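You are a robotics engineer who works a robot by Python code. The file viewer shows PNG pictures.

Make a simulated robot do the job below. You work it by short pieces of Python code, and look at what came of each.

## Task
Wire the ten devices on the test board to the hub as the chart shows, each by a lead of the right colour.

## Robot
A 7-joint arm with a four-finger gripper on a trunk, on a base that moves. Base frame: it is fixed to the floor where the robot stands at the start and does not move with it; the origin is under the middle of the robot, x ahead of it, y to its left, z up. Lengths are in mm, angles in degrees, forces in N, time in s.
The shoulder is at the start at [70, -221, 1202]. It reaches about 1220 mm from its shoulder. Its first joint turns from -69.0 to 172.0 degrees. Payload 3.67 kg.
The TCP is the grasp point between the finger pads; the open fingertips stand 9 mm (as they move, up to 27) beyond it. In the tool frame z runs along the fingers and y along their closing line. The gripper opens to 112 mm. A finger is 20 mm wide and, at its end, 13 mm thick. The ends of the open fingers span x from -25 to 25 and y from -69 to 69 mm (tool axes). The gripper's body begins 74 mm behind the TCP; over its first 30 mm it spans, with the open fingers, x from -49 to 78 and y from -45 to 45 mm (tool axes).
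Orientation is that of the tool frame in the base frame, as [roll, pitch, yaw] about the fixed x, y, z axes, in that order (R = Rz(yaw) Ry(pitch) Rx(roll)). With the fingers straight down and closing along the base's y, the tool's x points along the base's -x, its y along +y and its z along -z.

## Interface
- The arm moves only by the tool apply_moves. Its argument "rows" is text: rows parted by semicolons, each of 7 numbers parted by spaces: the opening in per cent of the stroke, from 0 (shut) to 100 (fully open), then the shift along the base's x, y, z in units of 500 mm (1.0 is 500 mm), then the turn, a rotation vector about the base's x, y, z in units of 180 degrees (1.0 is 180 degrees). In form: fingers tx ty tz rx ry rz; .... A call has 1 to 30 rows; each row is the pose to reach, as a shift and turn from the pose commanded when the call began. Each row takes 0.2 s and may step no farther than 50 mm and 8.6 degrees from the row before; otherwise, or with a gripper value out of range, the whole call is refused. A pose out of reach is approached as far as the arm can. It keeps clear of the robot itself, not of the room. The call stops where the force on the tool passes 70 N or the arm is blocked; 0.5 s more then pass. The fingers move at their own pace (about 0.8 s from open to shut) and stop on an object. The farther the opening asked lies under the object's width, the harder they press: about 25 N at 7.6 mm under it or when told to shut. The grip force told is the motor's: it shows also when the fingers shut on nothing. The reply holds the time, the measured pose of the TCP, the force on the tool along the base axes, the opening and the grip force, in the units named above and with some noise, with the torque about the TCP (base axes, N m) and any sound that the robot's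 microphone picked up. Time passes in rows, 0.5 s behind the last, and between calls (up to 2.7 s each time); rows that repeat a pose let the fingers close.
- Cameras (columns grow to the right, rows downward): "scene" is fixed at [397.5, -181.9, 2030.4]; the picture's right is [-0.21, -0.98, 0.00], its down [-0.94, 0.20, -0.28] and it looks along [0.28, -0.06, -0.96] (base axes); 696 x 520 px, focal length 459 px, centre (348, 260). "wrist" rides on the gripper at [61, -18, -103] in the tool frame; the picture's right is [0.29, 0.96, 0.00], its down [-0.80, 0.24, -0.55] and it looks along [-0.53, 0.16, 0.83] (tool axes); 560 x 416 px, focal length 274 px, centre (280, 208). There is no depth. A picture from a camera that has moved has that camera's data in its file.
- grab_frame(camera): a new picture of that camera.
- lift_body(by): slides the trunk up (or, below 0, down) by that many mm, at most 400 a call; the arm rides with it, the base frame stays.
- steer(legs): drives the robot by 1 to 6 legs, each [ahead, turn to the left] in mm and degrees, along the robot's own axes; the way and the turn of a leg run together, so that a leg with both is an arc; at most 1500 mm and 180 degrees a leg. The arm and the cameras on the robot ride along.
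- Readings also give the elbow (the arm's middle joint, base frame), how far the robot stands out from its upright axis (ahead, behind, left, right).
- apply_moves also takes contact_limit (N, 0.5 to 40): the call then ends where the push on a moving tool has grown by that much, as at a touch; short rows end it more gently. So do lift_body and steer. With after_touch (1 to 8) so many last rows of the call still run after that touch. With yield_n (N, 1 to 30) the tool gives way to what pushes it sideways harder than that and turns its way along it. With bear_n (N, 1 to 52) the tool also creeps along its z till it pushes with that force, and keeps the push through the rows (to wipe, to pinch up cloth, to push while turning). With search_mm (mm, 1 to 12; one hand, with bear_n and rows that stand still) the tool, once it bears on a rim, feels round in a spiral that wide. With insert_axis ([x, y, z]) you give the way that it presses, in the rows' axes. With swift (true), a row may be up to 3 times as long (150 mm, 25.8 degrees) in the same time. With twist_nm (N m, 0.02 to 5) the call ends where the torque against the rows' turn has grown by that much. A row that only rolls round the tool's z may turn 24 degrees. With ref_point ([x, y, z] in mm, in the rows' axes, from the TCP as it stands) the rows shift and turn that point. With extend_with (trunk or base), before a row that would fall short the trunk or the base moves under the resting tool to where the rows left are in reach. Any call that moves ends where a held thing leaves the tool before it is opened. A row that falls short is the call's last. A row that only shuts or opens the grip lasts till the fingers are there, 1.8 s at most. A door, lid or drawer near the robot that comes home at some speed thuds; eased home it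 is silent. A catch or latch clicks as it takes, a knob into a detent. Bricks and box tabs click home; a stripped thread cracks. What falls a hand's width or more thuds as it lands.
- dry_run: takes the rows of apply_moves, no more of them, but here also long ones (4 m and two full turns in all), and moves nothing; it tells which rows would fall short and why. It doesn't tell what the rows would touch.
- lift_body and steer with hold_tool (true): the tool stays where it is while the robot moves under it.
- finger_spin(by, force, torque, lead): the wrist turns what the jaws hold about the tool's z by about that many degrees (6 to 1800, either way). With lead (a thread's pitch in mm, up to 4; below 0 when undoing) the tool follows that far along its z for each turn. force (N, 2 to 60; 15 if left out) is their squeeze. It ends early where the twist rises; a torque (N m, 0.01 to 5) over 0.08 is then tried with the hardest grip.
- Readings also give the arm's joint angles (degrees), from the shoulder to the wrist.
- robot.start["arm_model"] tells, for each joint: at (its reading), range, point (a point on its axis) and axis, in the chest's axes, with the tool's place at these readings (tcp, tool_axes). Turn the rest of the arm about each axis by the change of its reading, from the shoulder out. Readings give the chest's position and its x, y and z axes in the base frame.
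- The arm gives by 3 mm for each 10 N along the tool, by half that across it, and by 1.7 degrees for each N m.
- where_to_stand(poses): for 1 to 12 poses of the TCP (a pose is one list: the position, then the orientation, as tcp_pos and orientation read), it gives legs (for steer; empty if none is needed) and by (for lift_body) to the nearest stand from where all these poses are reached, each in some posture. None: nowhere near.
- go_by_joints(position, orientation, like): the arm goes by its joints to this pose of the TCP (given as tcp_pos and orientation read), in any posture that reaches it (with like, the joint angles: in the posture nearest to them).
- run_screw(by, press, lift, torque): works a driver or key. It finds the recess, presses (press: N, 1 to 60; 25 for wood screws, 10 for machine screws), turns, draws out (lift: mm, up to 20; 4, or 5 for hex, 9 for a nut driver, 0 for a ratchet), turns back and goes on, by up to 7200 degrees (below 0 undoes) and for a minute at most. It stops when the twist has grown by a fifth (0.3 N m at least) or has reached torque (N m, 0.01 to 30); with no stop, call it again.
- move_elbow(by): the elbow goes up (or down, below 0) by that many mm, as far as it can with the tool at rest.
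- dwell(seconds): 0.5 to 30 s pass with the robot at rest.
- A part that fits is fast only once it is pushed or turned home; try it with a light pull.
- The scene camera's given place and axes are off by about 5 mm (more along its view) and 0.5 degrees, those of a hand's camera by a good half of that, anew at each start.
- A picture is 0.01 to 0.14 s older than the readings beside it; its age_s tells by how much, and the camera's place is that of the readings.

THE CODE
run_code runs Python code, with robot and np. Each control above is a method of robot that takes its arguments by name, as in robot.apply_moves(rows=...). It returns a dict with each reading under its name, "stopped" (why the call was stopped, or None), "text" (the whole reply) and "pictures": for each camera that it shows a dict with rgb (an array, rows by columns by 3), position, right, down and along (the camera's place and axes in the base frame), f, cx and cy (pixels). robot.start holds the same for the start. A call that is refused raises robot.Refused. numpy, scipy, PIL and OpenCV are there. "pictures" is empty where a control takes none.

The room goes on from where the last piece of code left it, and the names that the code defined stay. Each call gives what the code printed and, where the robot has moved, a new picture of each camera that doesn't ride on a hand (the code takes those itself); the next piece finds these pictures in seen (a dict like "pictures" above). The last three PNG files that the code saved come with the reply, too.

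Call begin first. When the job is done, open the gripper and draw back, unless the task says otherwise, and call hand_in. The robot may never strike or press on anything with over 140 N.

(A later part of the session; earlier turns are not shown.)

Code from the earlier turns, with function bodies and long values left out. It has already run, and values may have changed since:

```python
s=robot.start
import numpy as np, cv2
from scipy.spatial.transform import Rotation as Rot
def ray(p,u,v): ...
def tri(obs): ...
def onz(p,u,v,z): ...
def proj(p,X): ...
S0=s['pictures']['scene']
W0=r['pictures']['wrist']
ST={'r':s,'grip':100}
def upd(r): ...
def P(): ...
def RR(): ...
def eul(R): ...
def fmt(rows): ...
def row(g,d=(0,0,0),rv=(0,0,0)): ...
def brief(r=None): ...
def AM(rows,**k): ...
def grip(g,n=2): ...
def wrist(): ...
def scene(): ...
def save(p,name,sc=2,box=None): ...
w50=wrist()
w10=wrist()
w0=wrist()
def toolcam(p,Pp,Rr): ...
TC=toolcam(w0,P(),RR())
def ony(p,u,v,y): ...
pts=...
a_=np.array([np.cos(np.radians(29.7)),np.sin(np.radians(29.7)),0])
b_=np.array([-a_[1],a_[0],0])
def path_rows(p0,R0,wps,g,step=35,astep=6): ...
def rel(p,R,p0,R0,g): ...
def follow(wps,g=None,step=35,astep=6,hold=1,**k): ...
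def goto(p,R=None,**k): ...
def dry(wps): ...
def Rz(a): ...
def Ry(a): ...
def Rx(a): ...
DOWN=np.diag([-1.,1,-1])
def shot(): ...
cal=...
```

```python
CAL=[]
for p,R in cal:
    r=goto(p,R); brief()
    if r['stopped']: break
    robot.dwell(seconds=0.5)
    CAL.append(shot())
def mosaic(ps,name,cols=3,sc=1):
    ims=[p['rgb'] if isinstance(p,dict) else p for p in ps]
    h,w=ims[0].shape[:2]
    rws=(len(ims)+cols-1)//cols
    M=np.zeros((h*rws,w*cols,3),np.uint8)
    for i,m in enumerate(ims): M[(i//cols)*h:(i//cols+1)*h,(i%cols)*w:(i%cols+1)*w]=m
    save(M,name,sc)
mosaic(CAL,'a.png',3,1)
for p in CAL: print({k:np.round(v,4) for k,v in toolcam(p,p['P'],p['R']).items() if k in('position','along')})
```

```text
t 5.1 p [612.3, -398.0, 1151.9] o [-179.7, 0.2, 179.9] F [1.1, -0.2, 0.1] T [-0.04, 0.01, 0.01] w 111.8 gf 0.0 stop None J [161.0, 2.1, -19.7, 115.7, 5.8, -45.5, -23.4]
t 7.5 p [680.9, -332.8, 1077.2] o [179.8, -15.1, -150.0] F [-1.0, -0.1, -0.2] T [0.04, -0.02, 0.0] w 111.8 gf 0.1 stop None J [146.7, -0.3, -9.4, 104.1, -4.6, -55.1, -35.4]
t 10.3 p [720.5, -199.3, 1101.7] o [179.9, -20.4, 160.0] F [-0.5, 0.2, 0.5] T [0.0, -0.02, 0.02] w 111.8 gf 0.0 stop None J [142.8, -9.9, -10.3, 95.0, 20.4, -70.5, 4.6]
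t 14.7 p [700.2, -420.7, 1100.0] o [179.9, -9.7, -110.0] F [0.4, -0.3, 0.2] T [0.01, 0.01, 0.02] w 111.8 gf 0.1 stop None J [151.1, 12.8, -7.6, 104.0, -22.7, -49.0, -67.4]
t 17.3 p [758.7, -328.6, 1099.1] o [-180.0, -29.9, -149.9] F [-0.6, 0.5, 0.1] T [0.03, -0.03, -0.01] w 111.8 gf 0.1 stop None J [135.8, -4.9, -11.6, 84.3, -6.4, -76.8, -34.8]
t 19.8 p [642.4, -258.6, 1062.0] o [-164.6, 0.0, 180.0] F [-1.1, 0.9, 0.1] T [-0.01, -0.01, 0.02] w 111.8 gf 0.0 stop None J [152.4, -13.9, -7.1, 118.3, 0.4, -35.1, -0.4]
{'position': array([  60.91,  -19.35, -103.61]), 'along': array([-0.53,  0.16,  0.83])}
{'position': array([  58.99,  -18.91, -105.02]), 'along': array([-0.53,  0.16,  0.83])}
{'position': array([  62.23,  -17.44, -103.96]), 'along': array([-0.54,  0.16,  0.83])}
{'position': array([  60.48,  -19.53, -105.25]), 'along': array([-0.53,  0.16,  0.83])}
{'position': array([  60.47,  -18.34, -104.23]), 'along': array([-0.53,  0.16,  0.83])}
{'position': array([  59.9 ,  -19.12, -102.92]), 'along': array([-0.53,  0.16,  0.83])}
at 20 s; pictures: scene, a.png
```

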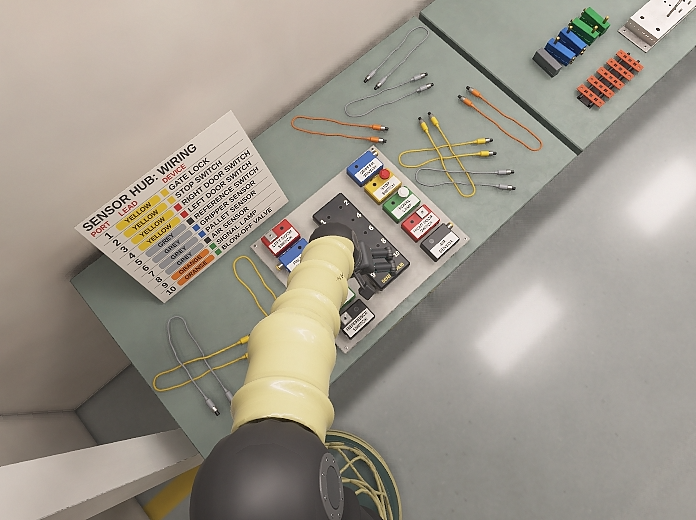

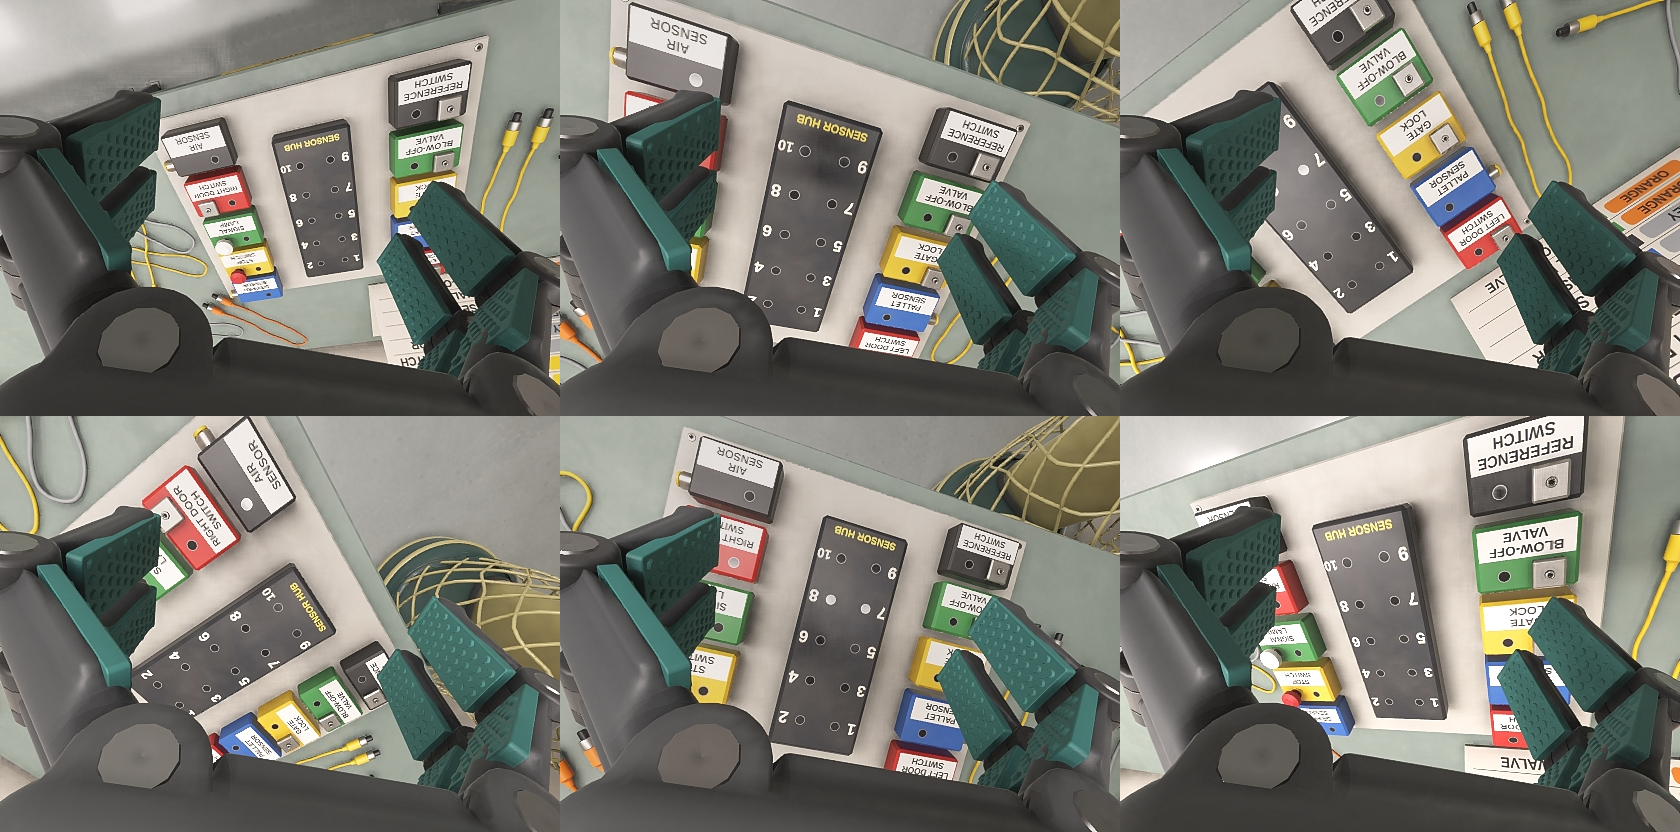

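```python
def ortho(p,c,half,res,z=None,ax=(np.array([0,-1.,0]),np.array([-1.,0,0]))):
    # picture right = ax[0], down = ax[1]
    hx,hy=(half,half) if np.isscalar(half) else half
    c=np.array(c,float)
    if z is not None: c=np.array([c[0],c[1],z])
    us=np.arange(-hx,hx+1e-6,res); vs=np.arange(-hy,hy+1e-6,res)
    G=c+us[None,:,None]*ax[0]+vs[:,None,None]*ax[1]
    uv=proj(p,G).astype(np.float32)
    return cv2.remap(p['rgb'],uv[...,0]-0.5,uv[...,1]-0.5,cv2.INTER_CUBIC),G
ports0={1:(834,-224.6),2:(855,-260),3:(793.8,-247.8),4:(813,-284),5:(752,-271.6),6:(772,-307.5),7:(711,-295),8:(731,-331),9:(670,-319),10:(690,-355),
'ref':(589,-244.6),'blow':(650,-208),'gate':(710,-173.5),'pal':(770.6,-137.6),'grip':(960,-322)}
for k,uv in {'left':(563,455),'stop':(749,371),'lamp':(787,408),'rdoor':(825,446),'air':(864,486)}.items():
    ports0[k]=tuple(onz(S0,uv[0]/2,uv[1]/2,930)[:2])
print(ports0)
tiles=[]
for p in CAL:
    im,_=ortho(p,(770,-290,930),(240,240),0.8); tiles.append(im)
mosaic(tiles,'a.png',3,1)
im,_=ortho(CAL[5],(680,-320,930),(60,60),0.12); save(im,'b.png',1)
```

```text
{1: (834, -224.6), 2: (855, -260), 3: (793.8, -247.8), 4: (813, -284), 5: (752, -271.6), 6: (772, -307.5), 7: (711, -295), 8: (731, -331), 9: (670, -319), 10: (690, -355), 'ref': (589, -244.6), 'blow': (650, -208), 'gate': (710, -173.5), 'pal': (770.6, -137.6), 'grip': (960, -322), 'left': (np.float64(835.1228928088196), np.float64(-103.23755931473013)), 'stop': (np.float64(899.0453800545965), np.float64(-362.19696928480255)), 'lamp': (np.float64(837.4054276250334), np.float64(-398.3658277477814)), 'rdoor': (np.float64(775.9414310277625), np.float64(-433.3098259021579)), 'air': (np.float64(713.150179197468), np.float64(-467.92559678756675))}
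at 20 s; pictures: a.png, b.png
```

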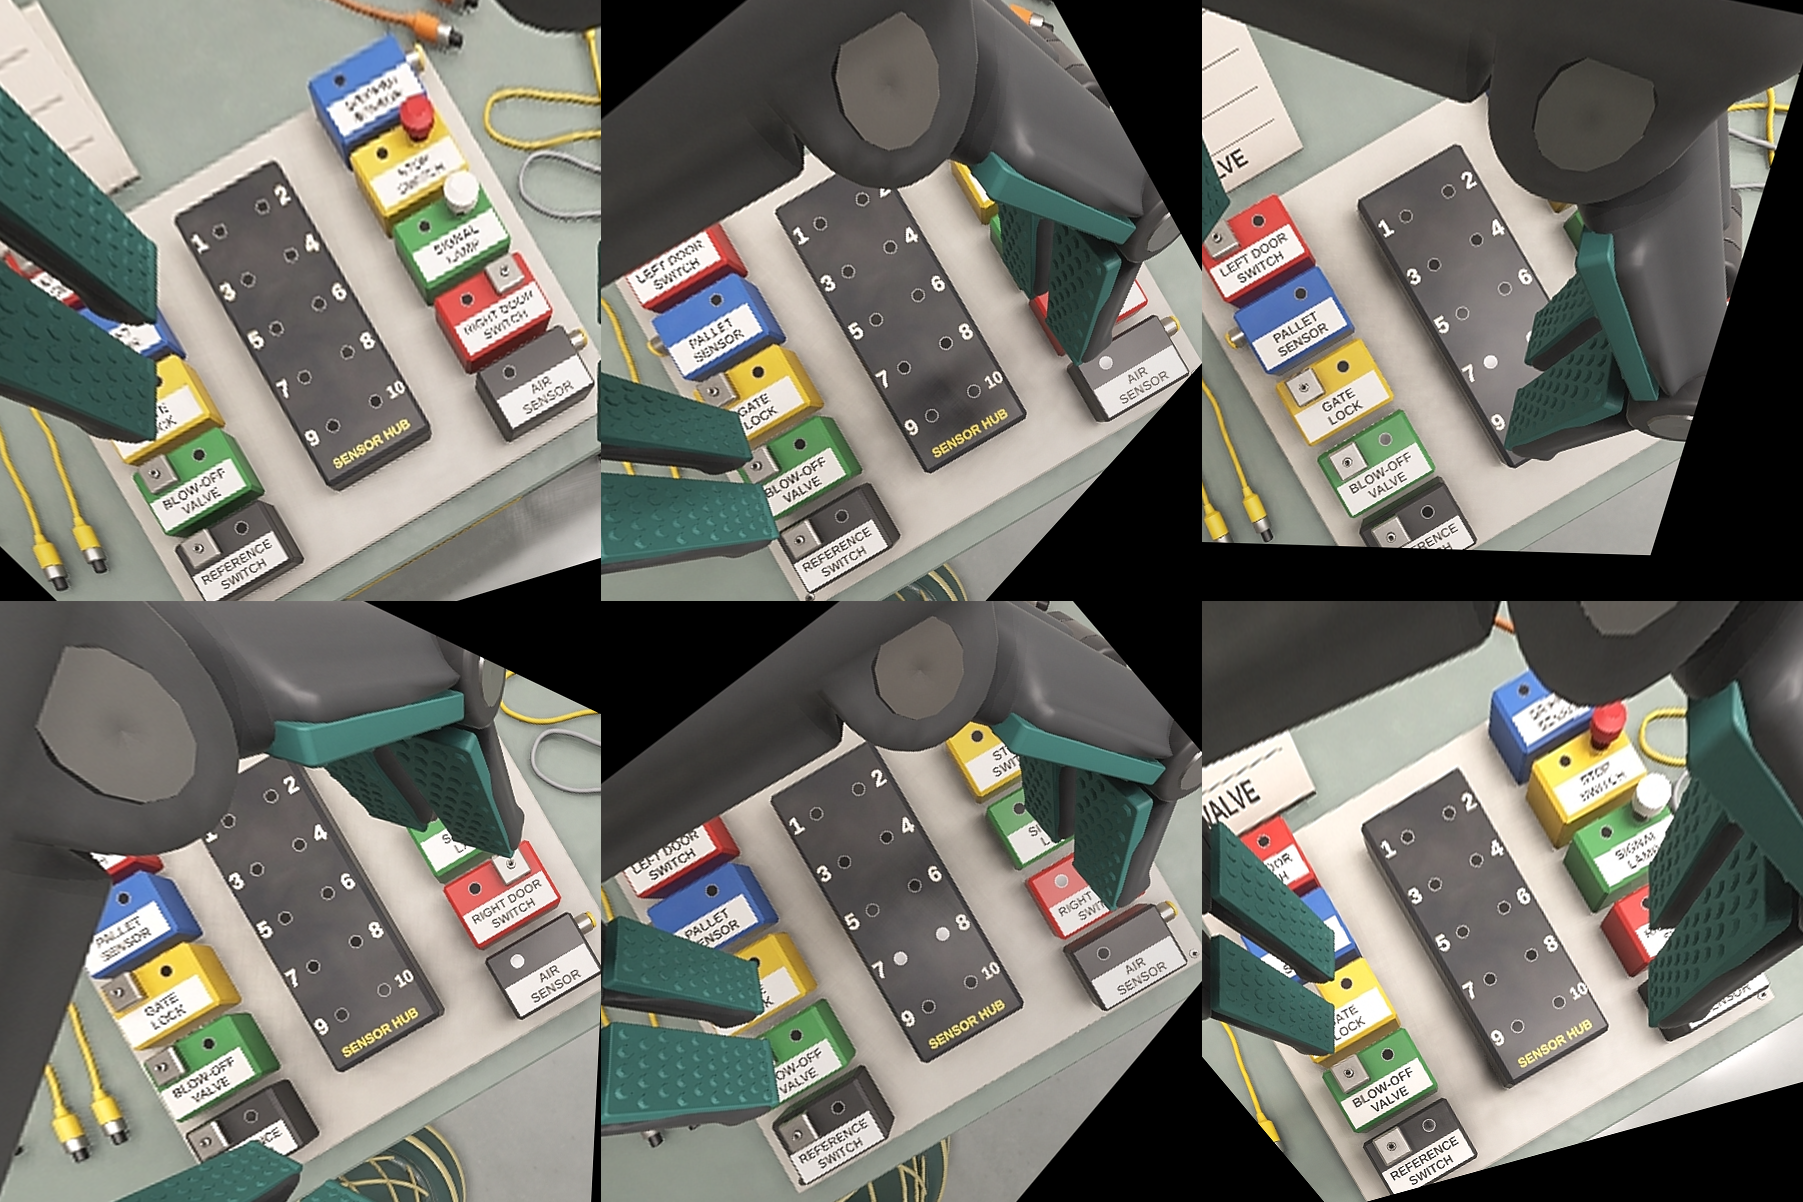

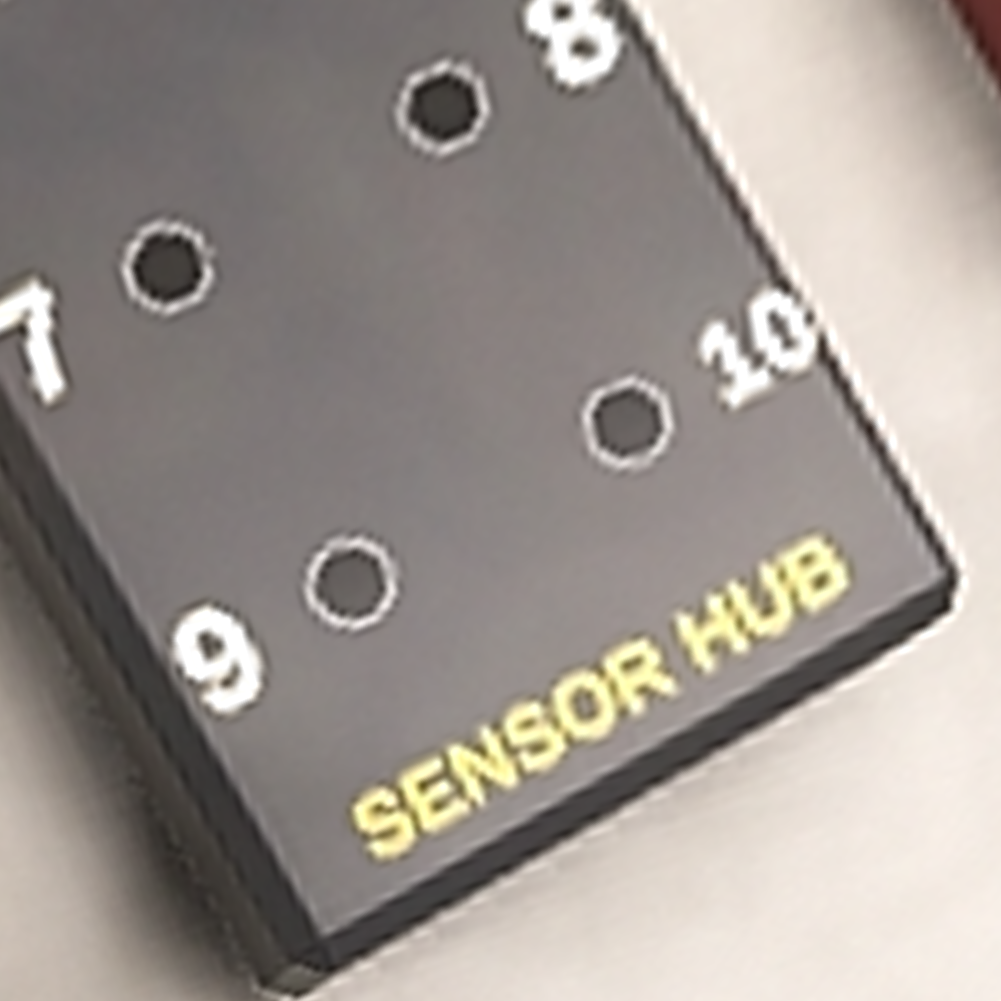

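```python
from scipy.optimize import least_squares
def ringfind(p,X,half=14,res=0.25,rmax=7.5):
    im,G=ortho(p,X,half+rmax,res)
    g=im.astype(np.float32).mean(2)
    n=int(rmax/res); yy,xx=np.mgrid[-n:n+1,-n:n+1]; rr=np.hypot(xx,yy)*res
    edges=np.array([0,2.5,3.3,3.9,4.4,4.9,5.4,5.9,6.5,7.5])
    tot=(rr<rmax).astype(np.float32);N=tot.sum()
    def f(a,k): return cv2.matchTemplate(a,k.astype(np.float32),cv2.TM_CCORR)
    g=g-g.mean()
    m=f(g,tot)/N; var=f(g*g,tot)/N-m*m
    ex=np.zeros_like(m)
    for lo,hi in zip(edges[:-1],edges[1:]):
        k=(rr>=lo)&(rr<hi); mk=f(g,k)/k.sum(); ex+=k.sum()/N*(mk-m)**2
    sc=ex/(var+15)
    i,j=np.unravel_index(np.argmax(sc),sc.shape)
    di=dj=0
    if 0<i<sc.shape[0]-1 and 0<j<sc.shape[1]-1:
        di=0.5*(sc[i-1,j]-sc[i+1,j])/(sc[i-1,j]-2*sc[i,j]+sc[i+1,j]); dj=0.5*(sc[i,j-1]-sc[i,j+1])/(sc[i,j-1]-2*sc[i,j]+sc[i,j+1])
    Xf=G[i+n,j+n]+di*(G[1,0]-G[0,0])+dj*(G[0,1]-G[0,0])
    return proj(p,Xf),sc[i,j],Xf
VIEWS=CAL+[W0]
OBS=[]
ann=[]
for vi,p in enumerate(VIEWS):
    im=p['rgb'].copy()
    for k,xy in ports0.items():
        X=np.array([*xy,930.]); uv=proj(p,X)
        if not(10<uv[0]<550 and 10<uv[1]<406): continue
        uv,sc,Xf=ringfind(p,X)
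        if sc>0.55:
            OBS.append((vi,k,uv)); cv2.circle(im,(int(uv[0]),int(uv[1])),9,(255,0,255),1)
    ann.append(im)
mosaic(ann,'a.png',3,1); print(len(OBS))
def corr(p,c):
    Rc=np.array([p['right'],p['down'],p['along']]).T
    R2=Rc@Rot.from_rotvec(c[3:6],degrees=True).as_matrix()
    q=dict(p); q.update(position=np.array(p['position'])+Rc@c[:3],right=R2[:,0],down=R2[:,1],along=R2[:,2])
    if len(c)>6: q['f']=p['f']*(1+c[6]/100)
    return q
keys=list(ports0)
def resid(x,usef=False,pv=False):
    c=x[:7].copy(); 
    if not usef: c[6]=0
    X=x[7:7+3*len(keys)].reshape(-1,3); d=x[7+3*len(keys):].reshape(-1,6)
    cams=[corr(corr(p,c),d[i]) for i,p in enumerate(VIEWS)]
    e=[(proj(cams[vi],X[keys.index(k)])-uv)/0.25 for vi,k,uv in OBS]
    return np.r_[np.ravel(e),(d/np.array([.4,.4,.4,.05,.05,.05])).ravel(),x[6]*0.01,(X[:,2]-930)/50]
x0=np.r_[np.zeros(7),np.array([[*ports0[k],930] for k in keys]).ravel(),np.zeros(6*len(VIEWS))]
for usef in (True,False):
    sol=least_squares(resid,x0,args=(usef,),loss='soft_l1')
    print('corr',sol.x[:7],'cost',sol.cost,'med',np.median(np.abs(sol.fun[:2*len(OBS)]))*.25)
    print(sol.x[7+3*len(keys):].reshape(-1,6))
for k,X in zip(keys,sol.x[7:7+3*len(keys)].reshape(-1,3)): print(k,X,sum(o[1]==k for o in OBS))
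```

```text
96
corr [-4.68 -2.7   4.35 -0.05  0.2  -0.09  0.5 ] cost 15.565649328527972 med 0.03604471767076234
[[-0.26  0.52  0.09 -0.05 -0.03 -0.01]
 [ 0.3   0.03 -0.26 -0.01  0.03 -0.03]
 [ 0.14 -0.04  0.69  0.01  0.01  0.01]
 [ 0.06 -0.11  0.35  0.02 -0.    0.04]
 [-0.06  0.25 -0.58 -0.03 -0.   -0.01]
 [-0.27 -0.13 -0.23  0.01 -0.02  0.01]
 [ 0.07 -0.4   0.05  0.08  0.01 -0.01]]
corr [-4.19 -2.61  5.31 -0.03  0.14 -0.05  0.  ] cost 16.138047924184168 med 0.03897489228849338
[[-0.31  0.48  0.1  -0.04 -0.04 -0.01]
 [ 0.32  0.03 -0.29 -0.01  0.03 -0.03]
 [ 0.23 -0.01  0.67  0.    0.02  0.01]
 [ 0.1  -0.09  0.47  0.02  0.01  0.04]
 [-0.11  0.25 -0.7  -0.03 -0.01 -0.  ]
 [-0.29 -0.17 -0.43  0.01 -0.02  0.01]
 [ 0.03 -0.41  0.13  0.07  0.01 -0.01]]
1 [ 846.67 -215.39  902.26] 7
2 [ 867.99 -251.81  902.2 ] 7
3 [ 805.15 -239.63  902.21] 7
4 [ 826.09 -276.39  902.87] 6
5 [ 763.53 -263.9   902.09] 7
6 [ 784.76 -300.38  902.18] 5
7 [ 721.81 -288.36  902.79] 6
8 [ 743.18 -324.61  902.31] 5
9 [ 680.41 -312.43  902.15] 4
10 [ 701.71 -348.79  901.78] 4
ref [ 593.13 -234.63  902.62] 6
blow [ 655.36 -198.11  902.41] 7
gate [ 717.77 -161.67  902.32] 5
pal [ 780.19 -125.26  902.44] 5
grip [ 976.48 -317.58  901.95] 2
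left [829.37 -99.6  930.  ] 1
stop [ 913.36 -354.12  902.56] 3
lamp [ 851.87 -390.48  901.53] 2
rdoor [ 789.07 -426.9   901.82] 3
air [ 726.6  -463.47  902.02] 4
at 20 s; pictures: a.png
```

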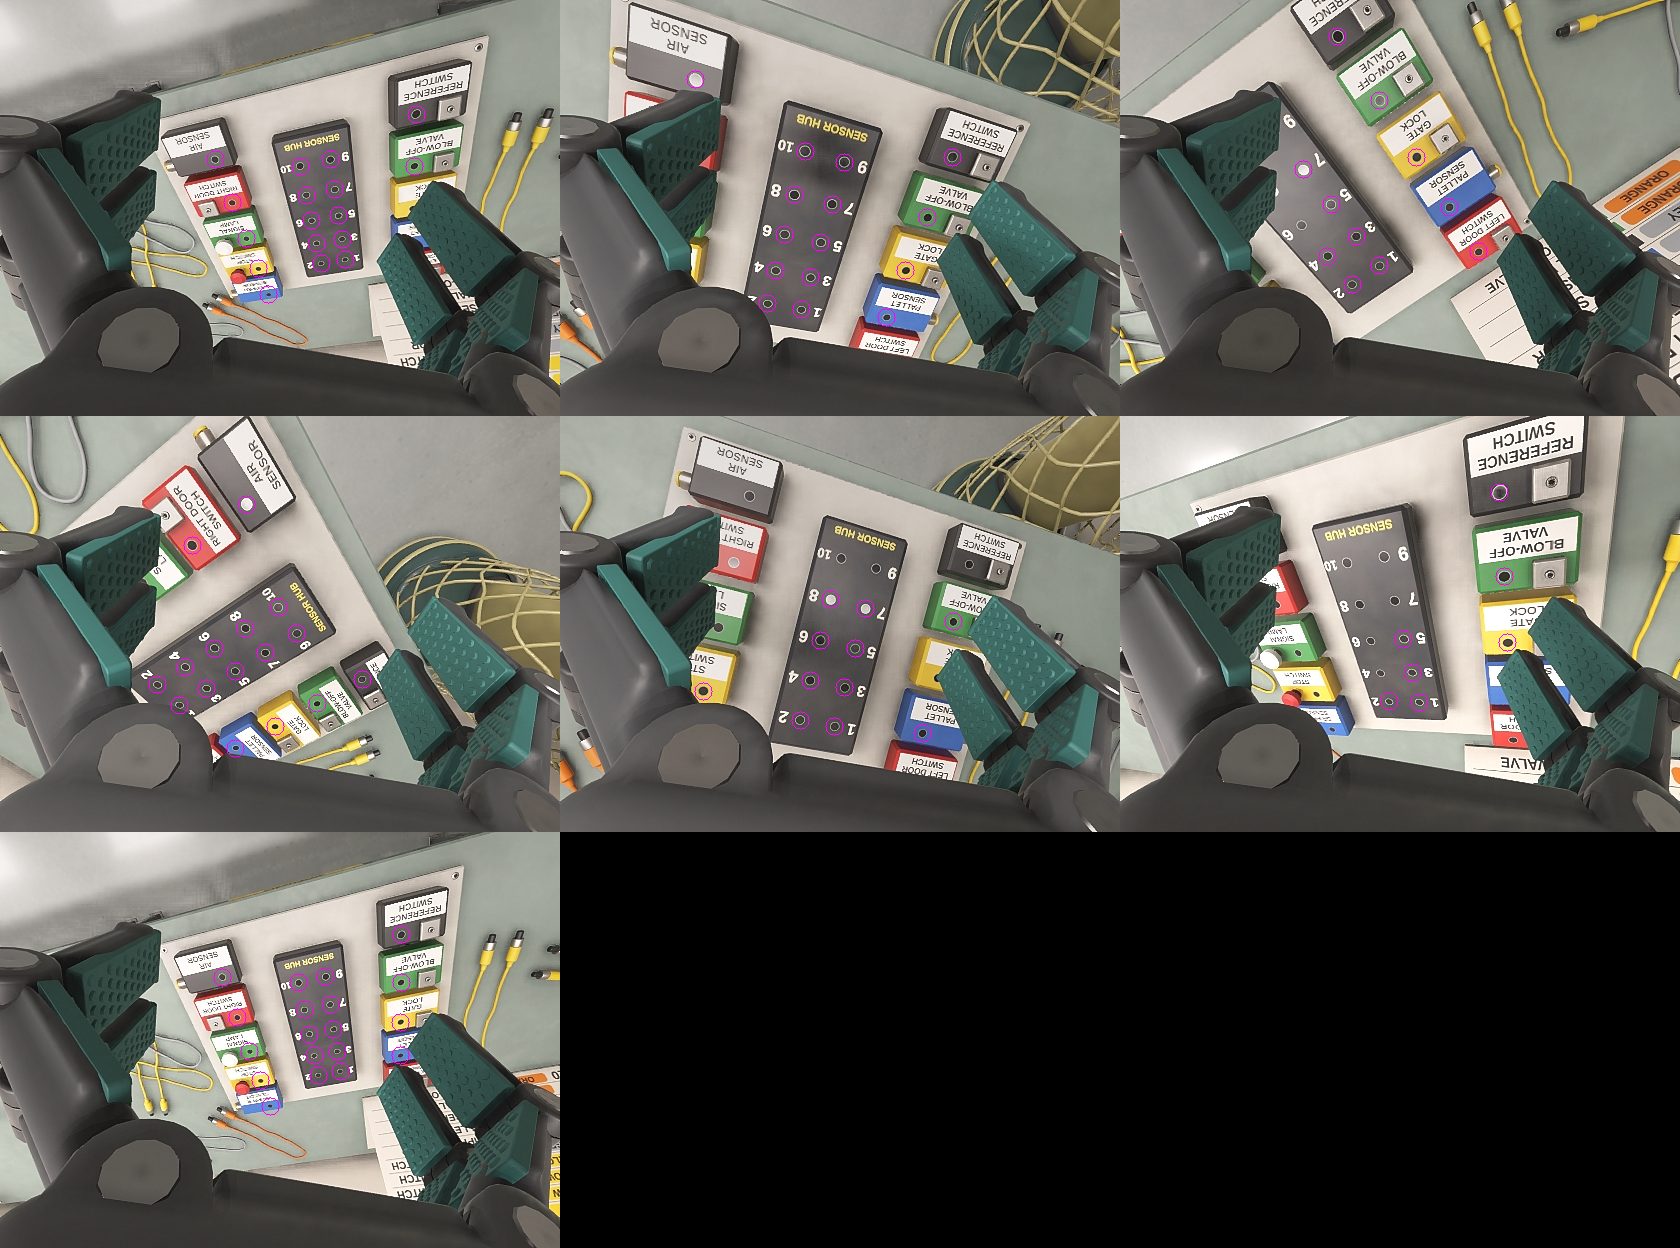

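```python
WC=sol.x[:6].copy()
PORT={k:X.copy() for k,X in zip(keys,sol.x[7:7+3*len(keys)].reshape(-1,3))}
PORT['left']=PORT['pal']+(PORT['pal']-PORT['gate'])
OBS=[]
for vi,p in enumerate(VIEWS):
    q=corr(p,WC)
    for k,X in PORT.items():
        uv=proj(q,X)
        if not(10<uv[0]<550 and 10<uv[1]<406): continue
        uv,sc,Xf=ringfind(q,X,half=4)
        if sc>0.65: OBS.append((vi,k,uv))
print(len(OBS))
x0=np.r_[WC,0,np.array([PORT[k] for k in keys]).ravel(),np.zeros(6*len(VIEWS))]
for usef in (True,False):
    sol=least_squares(resid,x0,args=(usef,),loss='soft_l1')
    print('corr',sol.x[:7],'cost',sol.cost,'med',np.median(np.abs(sol.fun[:2*len(OBS)]))*.25)
WC=sol.x[:6].copy()
C=np.linalg.inv(sol.jac.T@sol.jac); print('sd',np.sqrt(np.diag(C))[:10])
PORT={k:X.copy() for k,X in zip(keys,sol.x[7:7+3*len(keys)].reshape(-1,3))}
th=np.arctan2(*(PORT[1]+PORT[2]-PORT[9]-PORT[10])[[1,0]]); print(np.degrees(th))
a_=np.array([np.cos(th),np.sin(th),0]);b_=np.array([-a_[1],a_[0],0]);z_=np.array([0,0,1.])
def ab(X): return np.array([X@a_,X@b_,X[2]])
def XY(a,b,z): return a*a_+b*b_+z*z_
for k in keys: print(k,PORT[k],ab(PORT[k]))
# scene cam
so=[]
for k,X in PORT.items():
    uv,sc,Xf=ringfind(S0,X,half=12,res=0.5)
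    print(k,round(sc,2),Xf-X,end='; ')
    if sc>0.4: so.append((X,uv))
f=lambda c: np.r_[np.ravel([(proj(corr(S0,c),X)-uv)/0.3 for X,uv in so]),c/np.array([5,5,10,.5,.5,.5])]
ss=least_squares(f,np.zeros(6),loss='soft_l1'); SC=ss.x; print('\nscene',SC,np.median(np.abs(ss.fun))*.3)
TCs=[toolcam(p,p['P'],p['R']) for p in CAL]
TC0=dict(TC); 
for k in ('position','right','down','along'): TC0[k]=np.mean([t[k] for t in TCs],0)
TC0['position']=np.array([61,-18,-103.5])
TC=corr(TC0,WC); print(TC)
for uv in [(637,268),(609,335),(637,455),(668,365),(592,380),(569,440),(580,565),(607,505)]:
    print(uv,ony(TC,uv[0]/2,uv[1]/2,5.75))
for uv in [(727,297),(693,368),(754,485),(797,402),(675,405),(646,461),(683,590),(718,530)]:
    print(uv,ony(TC,uv[0]/2,uv[1]/2,28))
for uv in [(860,365),(817,425),(931,590),(1000,512),(790,470),(753,520),(828,685),(880,640)]:
    print(uv,ony(TC,uv[0]/2,uv[1]/2,56))
for uv in [(322,197),(318,295),(312,340),(309,418)]:
    print(uv,ony(TC,uv[0]/2,uv[1]/2,-56))
```

```text
112
corr [-4.12 -2.27  3.77 -0.02  0.11 -0.03  0.39] cost 14.720351080729321 med 0.0274688985549858
corr [-3.84 -2.26  4.6  -0.    0.08 -0.03 -0.  ] cost 15.146941106053616 med 0.029248169347511066
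sd [  0.86   1.     1.71   0.12   0.11   0.2  100.     0.73   0.66   1.48]
30.20450334528651
1 [ 846.84 -215.39  902.73] [ 623.51 -612.18  902.73]
2 [ 868.17 -251.86  902.6 ] [ 623.59 -654.43  902.6 ]
3 [ 805.28 -239.61  902.66] [ 575.41 -612.21  902.66]
4 [ 826.53 -276.05  902.58] [ 575.44 -654.39  902.58]
5 [ 763.61 -263.88  902.54] [ 527.19 -612.22  902.54]
6 [ 784.89 -300.33  902.46] [ 527.24 -654.42  902.46]
7 [ 721.93 -288.08  902.69] [ 478.99 -612.17  902.69]
8 [ 743.26 -324.51  902.43] [ 479.09 -654.38  902.43]
9 [ 680.36 -312.32  902.44] [ 430.86 -612.19  902.44]
10 [ 701.6  -348.8   902.37] [ 430.87 -654.42  902.37]
ref [ 593.02 -234.27  902.69] [ 394.65 -500.81  902.69]
blow [ 655.39 -197.92  902.75] [ 466.84 -500.77  902.75]
gate [ 717.88 -161.52  902.7 ] [ 539.16 -500.75  902.7 ]
pal [ 780.37 -125.15  902.81] [ 611.46 -500.75  902.81]
grip [ 976.86 -317.67  902.17] [ 684.42 -765.98  902.17]
left [842.86 -88.7  902.85] [ 683.8  -500.69  902.85]
stop [ 913.96 -354.13  902.4 ] [ 611.72 -765.85  902.4 ]
lamp [ 851.73 -390.61  902.08] [ 539.58 -766.08  902.08]
rdoor [ 788.92 -426.99  902.44] [ 466.99 -765.92  902.44]
air [ 726.53 -463.45  902.12] [ 394.74 -766.04  902.12]
1 0.87 [  0.5 -12.    0. ]; 2 0.85 [  0.5 -12.    0. ]; 3 0.86 [  0.5 -12.    0. ]; 4 0.89 [  0.5 -12.    0. ]; 5 0.89 [  0.5 -12.    0. ]; 6 0.89 [  0.5 -12.    0. ]; 7 0.89 [  0. -12.   0.]; 8 0.89 [  0.5 -12.    0. ]; 9 0.67 [  0.6  -11.35   0.  ]; 10 0.73 [  0.41 -11.29   0.  ]; ref 0.86 [  0.66 -11.29   0.  ]; blow 0.94 [  0.91 -11.4    0.  ]; gate 0.97 [  1. -12.   0.]; pal 0.92 [  1. -12.   0.]; grip 0.56 [  0.5 -12.    0. ]; left 0.86 [  1. -12.   0.]; stop 0.73 [  0.5 -12.    0. ]; lamp 0.84 [  0. -12.   0.]; rdoor 0.91 [  0. -12.   0.]; air 0.64 [ 9.59 -1.08  0.  ]; 
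scene [-4.23  0.58 -2.76 -0.12 -0.34 -0.07] 0.06065784890472514
{'position': array([ 59.25, -21.48, -98.42]), 'right': array([ 0.29,  0.96, -0.  ]), 'down': array([-0.8 ,  0.24, -0.55]), 'along': array([-0.53,  0.16,  0.83]), 'f': 273.8, 'cx': 280.0, 'cy': 208.0}
(637, 268) [26.88  5.75 17.29]
(609, 335) [ 9.47  5.75 19.16]
(637, 455) [ 11.77   5.75 -29.6 ]
(668, 365) [ 26.1    5.75 -25.07]
(592, 380) [-3.01  5.75 18.76]
(569, 440) [-21.95   5.75  18.51]
(580, 565) [-17.2    5.75 -27.76]
(607, 505) [ -1.84   5.75 -27.08]
(727, 297) [26.06 28.   19.06]
(693, 368) [ 7.47 28.   18.38]
(754, 485) [ 10.05  28.   -27.45]
(797, 402) [ 25.85  28.   -24.96]
(675, 405) [-3.48 28.   18.13]
(646, 461) [-22.83  28.    18.8 ]
(683, 590) [-19.15  28.   -26.89]
(718, 530) [ -2.85  28.   -25.81]
(860, 365) [24.52 56.    4.73]
(817, 425) [ 7.9  56.    5.24]
(931, 590) [  7.97  56.   -41.17]
(1000, 512) [ 24.46  56.   -39.95]
(790, 470) [-5.   56.    4.05]
(753, 520) [-23.16  56.     4.87]
(828, 685) [-21.44  56.   -40.56]
(880, 640) [ -5.65  56.   -41.27]
(322, 197) [ 25.92 -56.     5.35]
(318, 295) [  6.2 -56.    6.4]
(312, 340) [ -3.19 -56.     4.46]
(309, 418) [-24.17 -56.     5.44]
at 20 s; pictures: none, as the robot has not moved
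```

```python
def shot(settle=0.5):
    if settle: upd(robot.dwell(seconds=settle))
    r=robot.grab_frame(camera='wrist'); p=corr(r['pictures']['wrist'],WC)
    p['P']=P();p['R']=RR(); p['w']=ST['r']['gripper_width']; return p
def scn(): return corr(scene(),SC)
so=[]
for k,X in PORT.items():
    uv,sc,Xf=ringfind(corr(S0,SC),X,half=4,res=0.5)
    if sc>0.75: so.append((X,uv))
ss=least_squares(f,np.zeros(6),loss='soft_l1'); SC=ss.x; print('scene',len(so),SC,np.median(np.abs(ss.fun))*.3)
S1=corr(S0,SC)
# triangulate board corner screws & plug tips with scene + wrist
print(tri([(corr(CAL[0],WC),479,47),(corr(CAL[1],WC),1021-560,128),(corr(CAL[4],WC),1019-560,546-416)]))
for k in('YA1','YA2'): print(onz(S1,pts[k][0]/2,pts[k][1]/2,880))
poses=[((560,-70,990),Rz(30)@Ry(10)@DOWN),((560,-90,960),Rz(-30)@Ry(0)@DOWN)]
print(dry(poses))
V=[]
for p,R in poses:
    r=goto(p,R); brief(); V.append(shot())
save(V[0],'a.png');save(V[1],'b.png')
```

```text
scene 17 [-1.49  0.71 -1.34 -0.11 -0.49 -0.22] 0.03969146324630347
(array([ 505.55, -189.67,  871.54]), [np.float64(0.4814417929293186), np.float64(0.2025101618862209), np.float64(0.5811317899886667)])
[541.02 -47.61 880.  ]
[555.64 -85.57 880.  ]
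every row is in reach
t 22.1 p [560.0, -70.2, 991.6] o [-179.9, -10.1, -150.1] F [0.5, 0.1, -0.5] T [-0.03, 0.01, 0.02] w 111.8 gf 0.0 stop None J [149.5, -10.8, 14.7, 121.9, -1.3, -35.8, -10.9]
t 25.3 p [559.4, -90.9, 957.4] o [179.9, -0.2, 150.3] F [-0.3, -0.2, -0.8] T [-0.04, 0.01, 0.02] w 111.8 gf 0.0 stop None J [149.3, -13.7, 9.5, 127.8, 19.6, -20.6, 26.6]
at 26 s; pictures: scene, a.png, b.png
```

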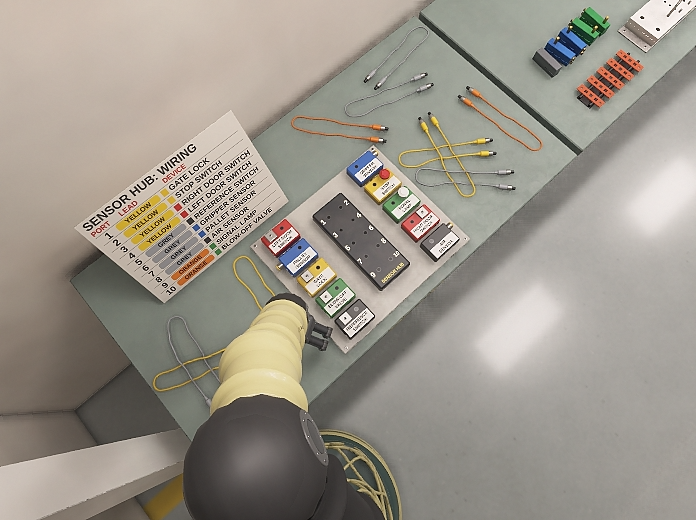

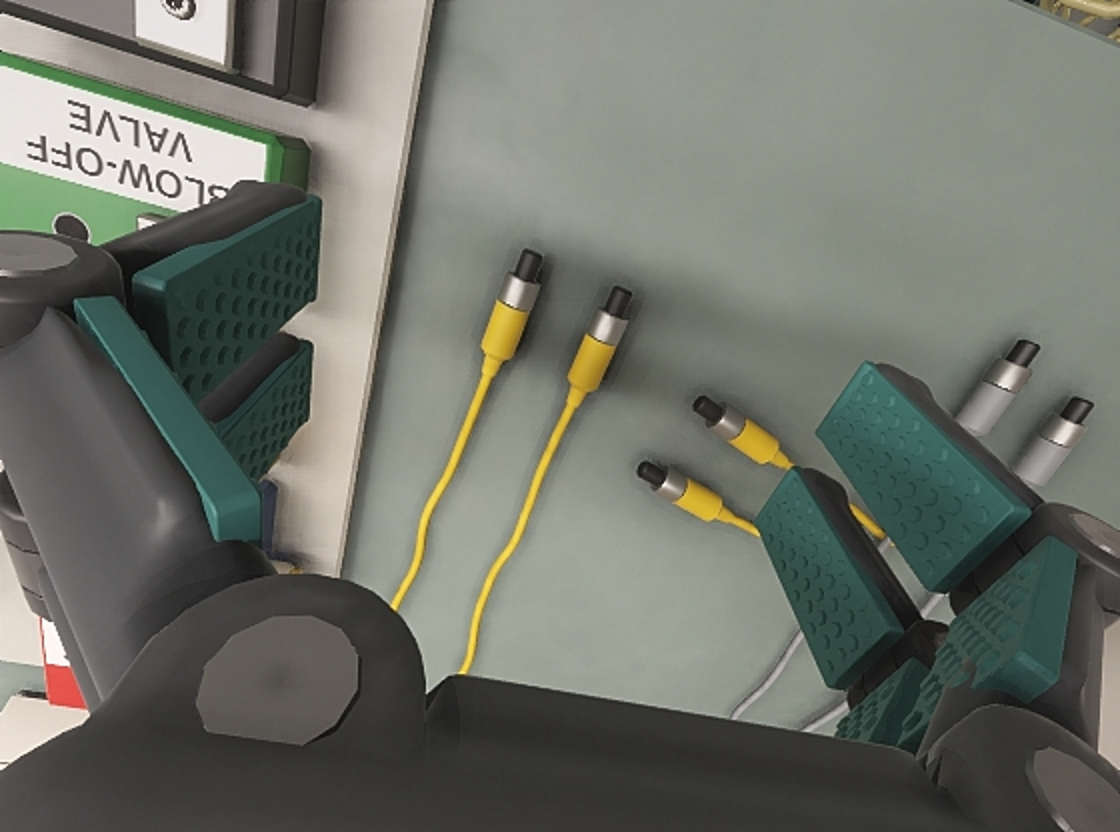

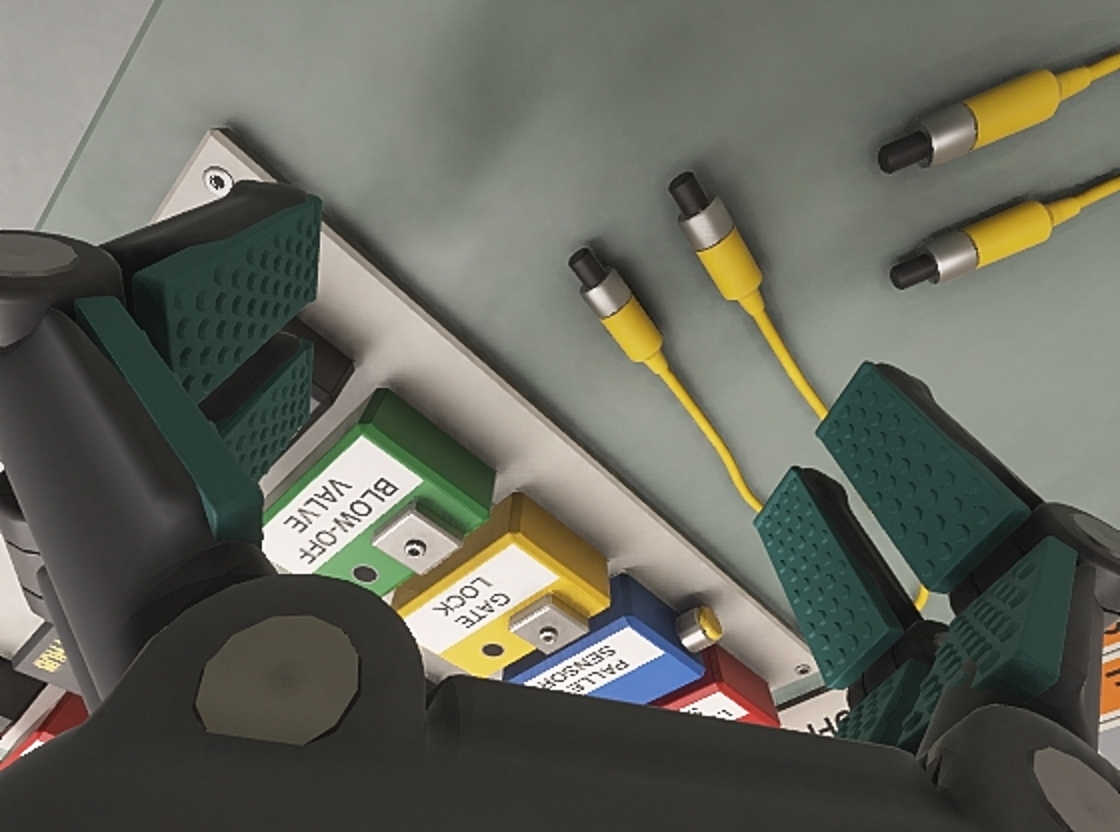

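```python
for n,(u0,u1) in {'A2tip':((532,252),(579,253)),'A1tip':((622,290),(681,178)),'A2rear':((497,355),(648,353)),'A1rear':((583,388),(746,289)),'B2tip':((697,402),(882,160)),'B1tip':((641,468),(894,279))}.items():
    print(n,tri([(V[0],u0[0]/2,u0[1]/2),(V[1],u1[0]/2,u1[1]/2)]))
i0,_=ortho(V[0],(575,-50,874),(70,70),0.15);i1,_=ortho(V[1],(575,-50,874),(70,70),0.15)
mosaic([i0,i1],'a.png',2,1)
```

```text
A2tip (array([556.23, -87.67, 860.77]), [np.float64(0.28931964341625976), np.float64(0.2893196434162265)])
A1tip (array([539.37, -49.47, 860.91]), [np.float64(0.1952532089445546), np.float64(0.195253208944456)])
A2rear (array([595.93, -69.27, 871.48]), [np.float64(0.21946874729271487), np.float64(0.21946874729273275)])
A1rear (array([580.58, -30.97, 867.55]), [np.float64(0.5166057458476732), np.float64(0.516605745847572)])
B2tip (array([548.17,  14.59, 862.56]), [np.float64(0.02018403807738545), np.float64(0.020184038077362063)])
B1tip (array([589.34,  21.14, 865.55]), [np.float64(0.0994291603223339), np.float64(0.09942916032230277)])
at 26 s; pictures: a.png
```

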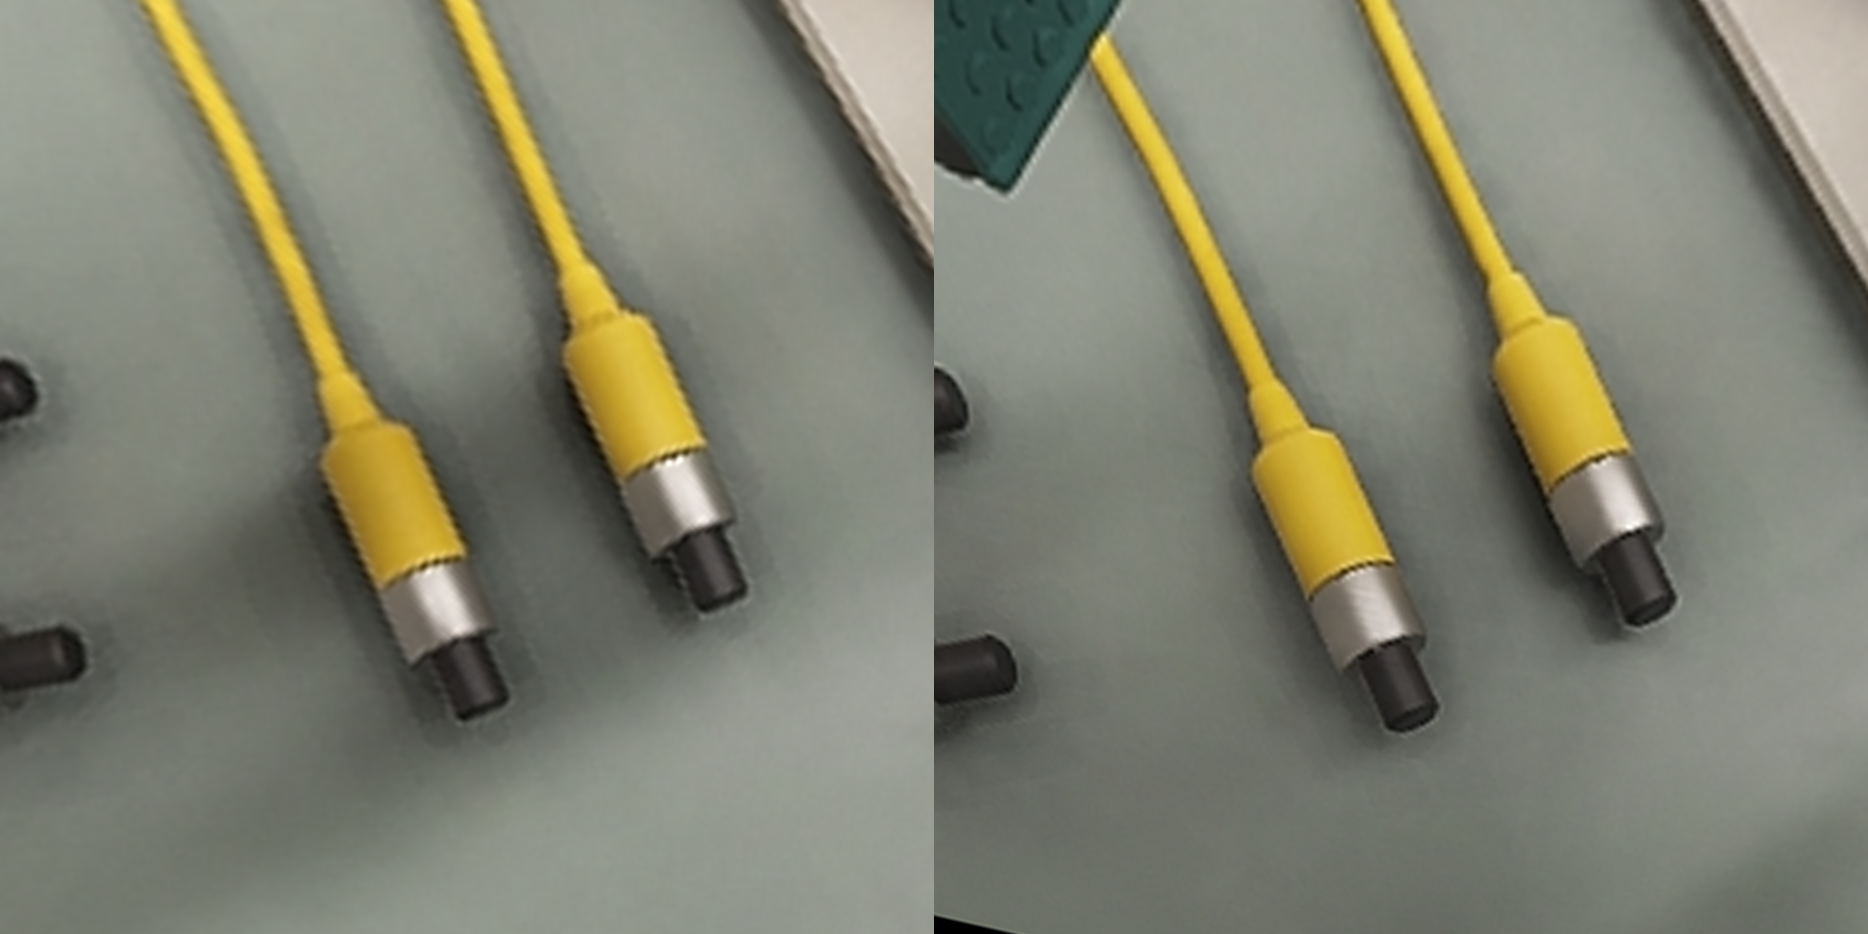

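```python
r=goto((560,-300,1200),DOWN); brief()
AMOD=s['arm_model']
JA=np.array(AMOD['at']);JR=np.array(AMOD['range']);JP=np.array(AMOD['point']);JX=np.array(AMOD['axis']);JX/=np.linalg.norm(JX,axis=1)[:,None]
T0=np.array(AMOD['tcp']);R0m=np.array(AMOD['tool_axes']).T
def fk(q,full=False):
    R=np.eye(3);t=np.zeros(3);pts=[];axs=[]
    for i in range(7):
        pts.append(R@JP[i]+t);axs.append(R@JX[i])
        Ri=Rot.from_rotvec(JX[i]*(q[i]-JA[i]),degrees=True).as_matrix()
        t=t+R@(JP[i]-Ri@JP[i]);R=R@Ri
    p=R@T0+t;Rt=R@R0m
    return (p,Rt,np.array(pts),np.array(axs)) if full else (p,Rt)
def ik(p,R,q0,it=80):
    q=np.array(q0,float);mid=JR.mean(1);hw=(JR[:,1]-JR[:,0])/2
    for k in range(it):
        pc,Rc,pts,axs=fk(q,True)
        e=np.r_[(p-pc)/300,Rot.from_matrix(R@Rc.T).as_rotvec()]
        J=np.vstack([np.cross(axs,pc-pts).T/300,axs.T])
        Jp=J.T@np.linalg.inv(J@J.T+1e-3*np.eye(6))
        u=(q-mid)/hw
        dq=Jp@e+((np.eye(7)-np.linalg.pinv(J)@J)@(-0.15*u**7) if k<it-10 else 0)
        dq*=min(1,0.3/np.abs(dq).max())
        q=np.clip(q+np.degrees(dq),JR[:,0],JR[:,1])
    pc,Rc=fk(q)
    return q,np.linalg.norm(p-pc)+np.linalg.norm(Rot.from_matrix(R@Rc.T).as_rotvec(degrees=True))*3
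print(fk(ST['r']['joint angles'])[0]+ST['r']['chest position'])
TH=np.degrees(th)
def Rpick(psi,phi=28):   # plug heading psi (deg from a), tool z phi below level, +x up
    return Rz(TH+psi)@Ry(-(90-phi))@DOWN
def Rins(psi,phi=28):    # plug down; hand leans toward heading psi+180 ; +x side is low side
    return Rz(TH+psi)@Ry(-phi)@DOWN
print(Rpick(0)[:,2],Rpick(0)[:,0],Rins(0)[:,2],Rins(0)[:,0])
```

```text
t 28.6 p [558.4, -298.3, 1199.9] o [179.7, -0.1, 179.8] F [0.2, -0.4, -0.3] T [-0.05, 0.02, 0.0] w 111.8 gf 0.0 stop None J [169.7, -9.1, -15.9, 123.1, 15.3, -50.4, -24.1]
[ 559.91 -297.49 1200.58]
[ 0.76  0.44 -0.47] [-0.41 -0.24 -0.88] [ 0.41  0.24 -0.88] [-0.76 -0.44 -0.47]
at 29 s; pictures: scene
```

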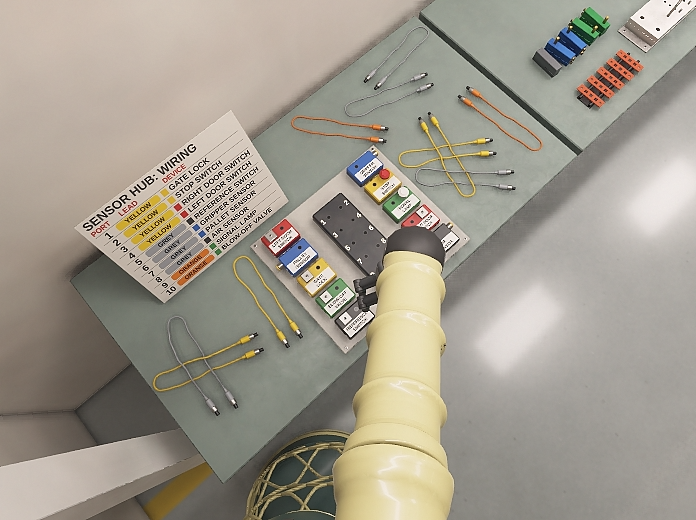

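```python
r=upd(robot.steer(legs=[[0,-85],[465,0],[0,115]])); print(r['text'])
```

```text
time_s: 39.6
tcp_pos: [671.7, -479.6, 1199.6]
orientation: [179.9, -0.1, -153.2]
force: [1.0, 0.8, 0.0]
wrist_torque: [-0.02, 0.0, -0.03]
gripper_width: 111.8
gripper_force: 0.0
joint angles: [169.7, -9.1, -15.8, 123.1, 15.2, -50.4, -23.9]
elbow: [284.9, -512.5, 1702.5]
trunk travel left (down, up): [-649.0, 191.0]
robot x, y, heading: [41.5, -468.6, 27.1]
stands out: [626.0, 280.0, 300.0, 377.0]
chest position: [40.1, -468.9, 1201.3]
chest axes: [[0.8907, 0.4546, -0.0003], [-0.4546, 0.8907, 0.0001], [0.0003, 0.0, 1.0]]
at 40 s; pictures: scene
```

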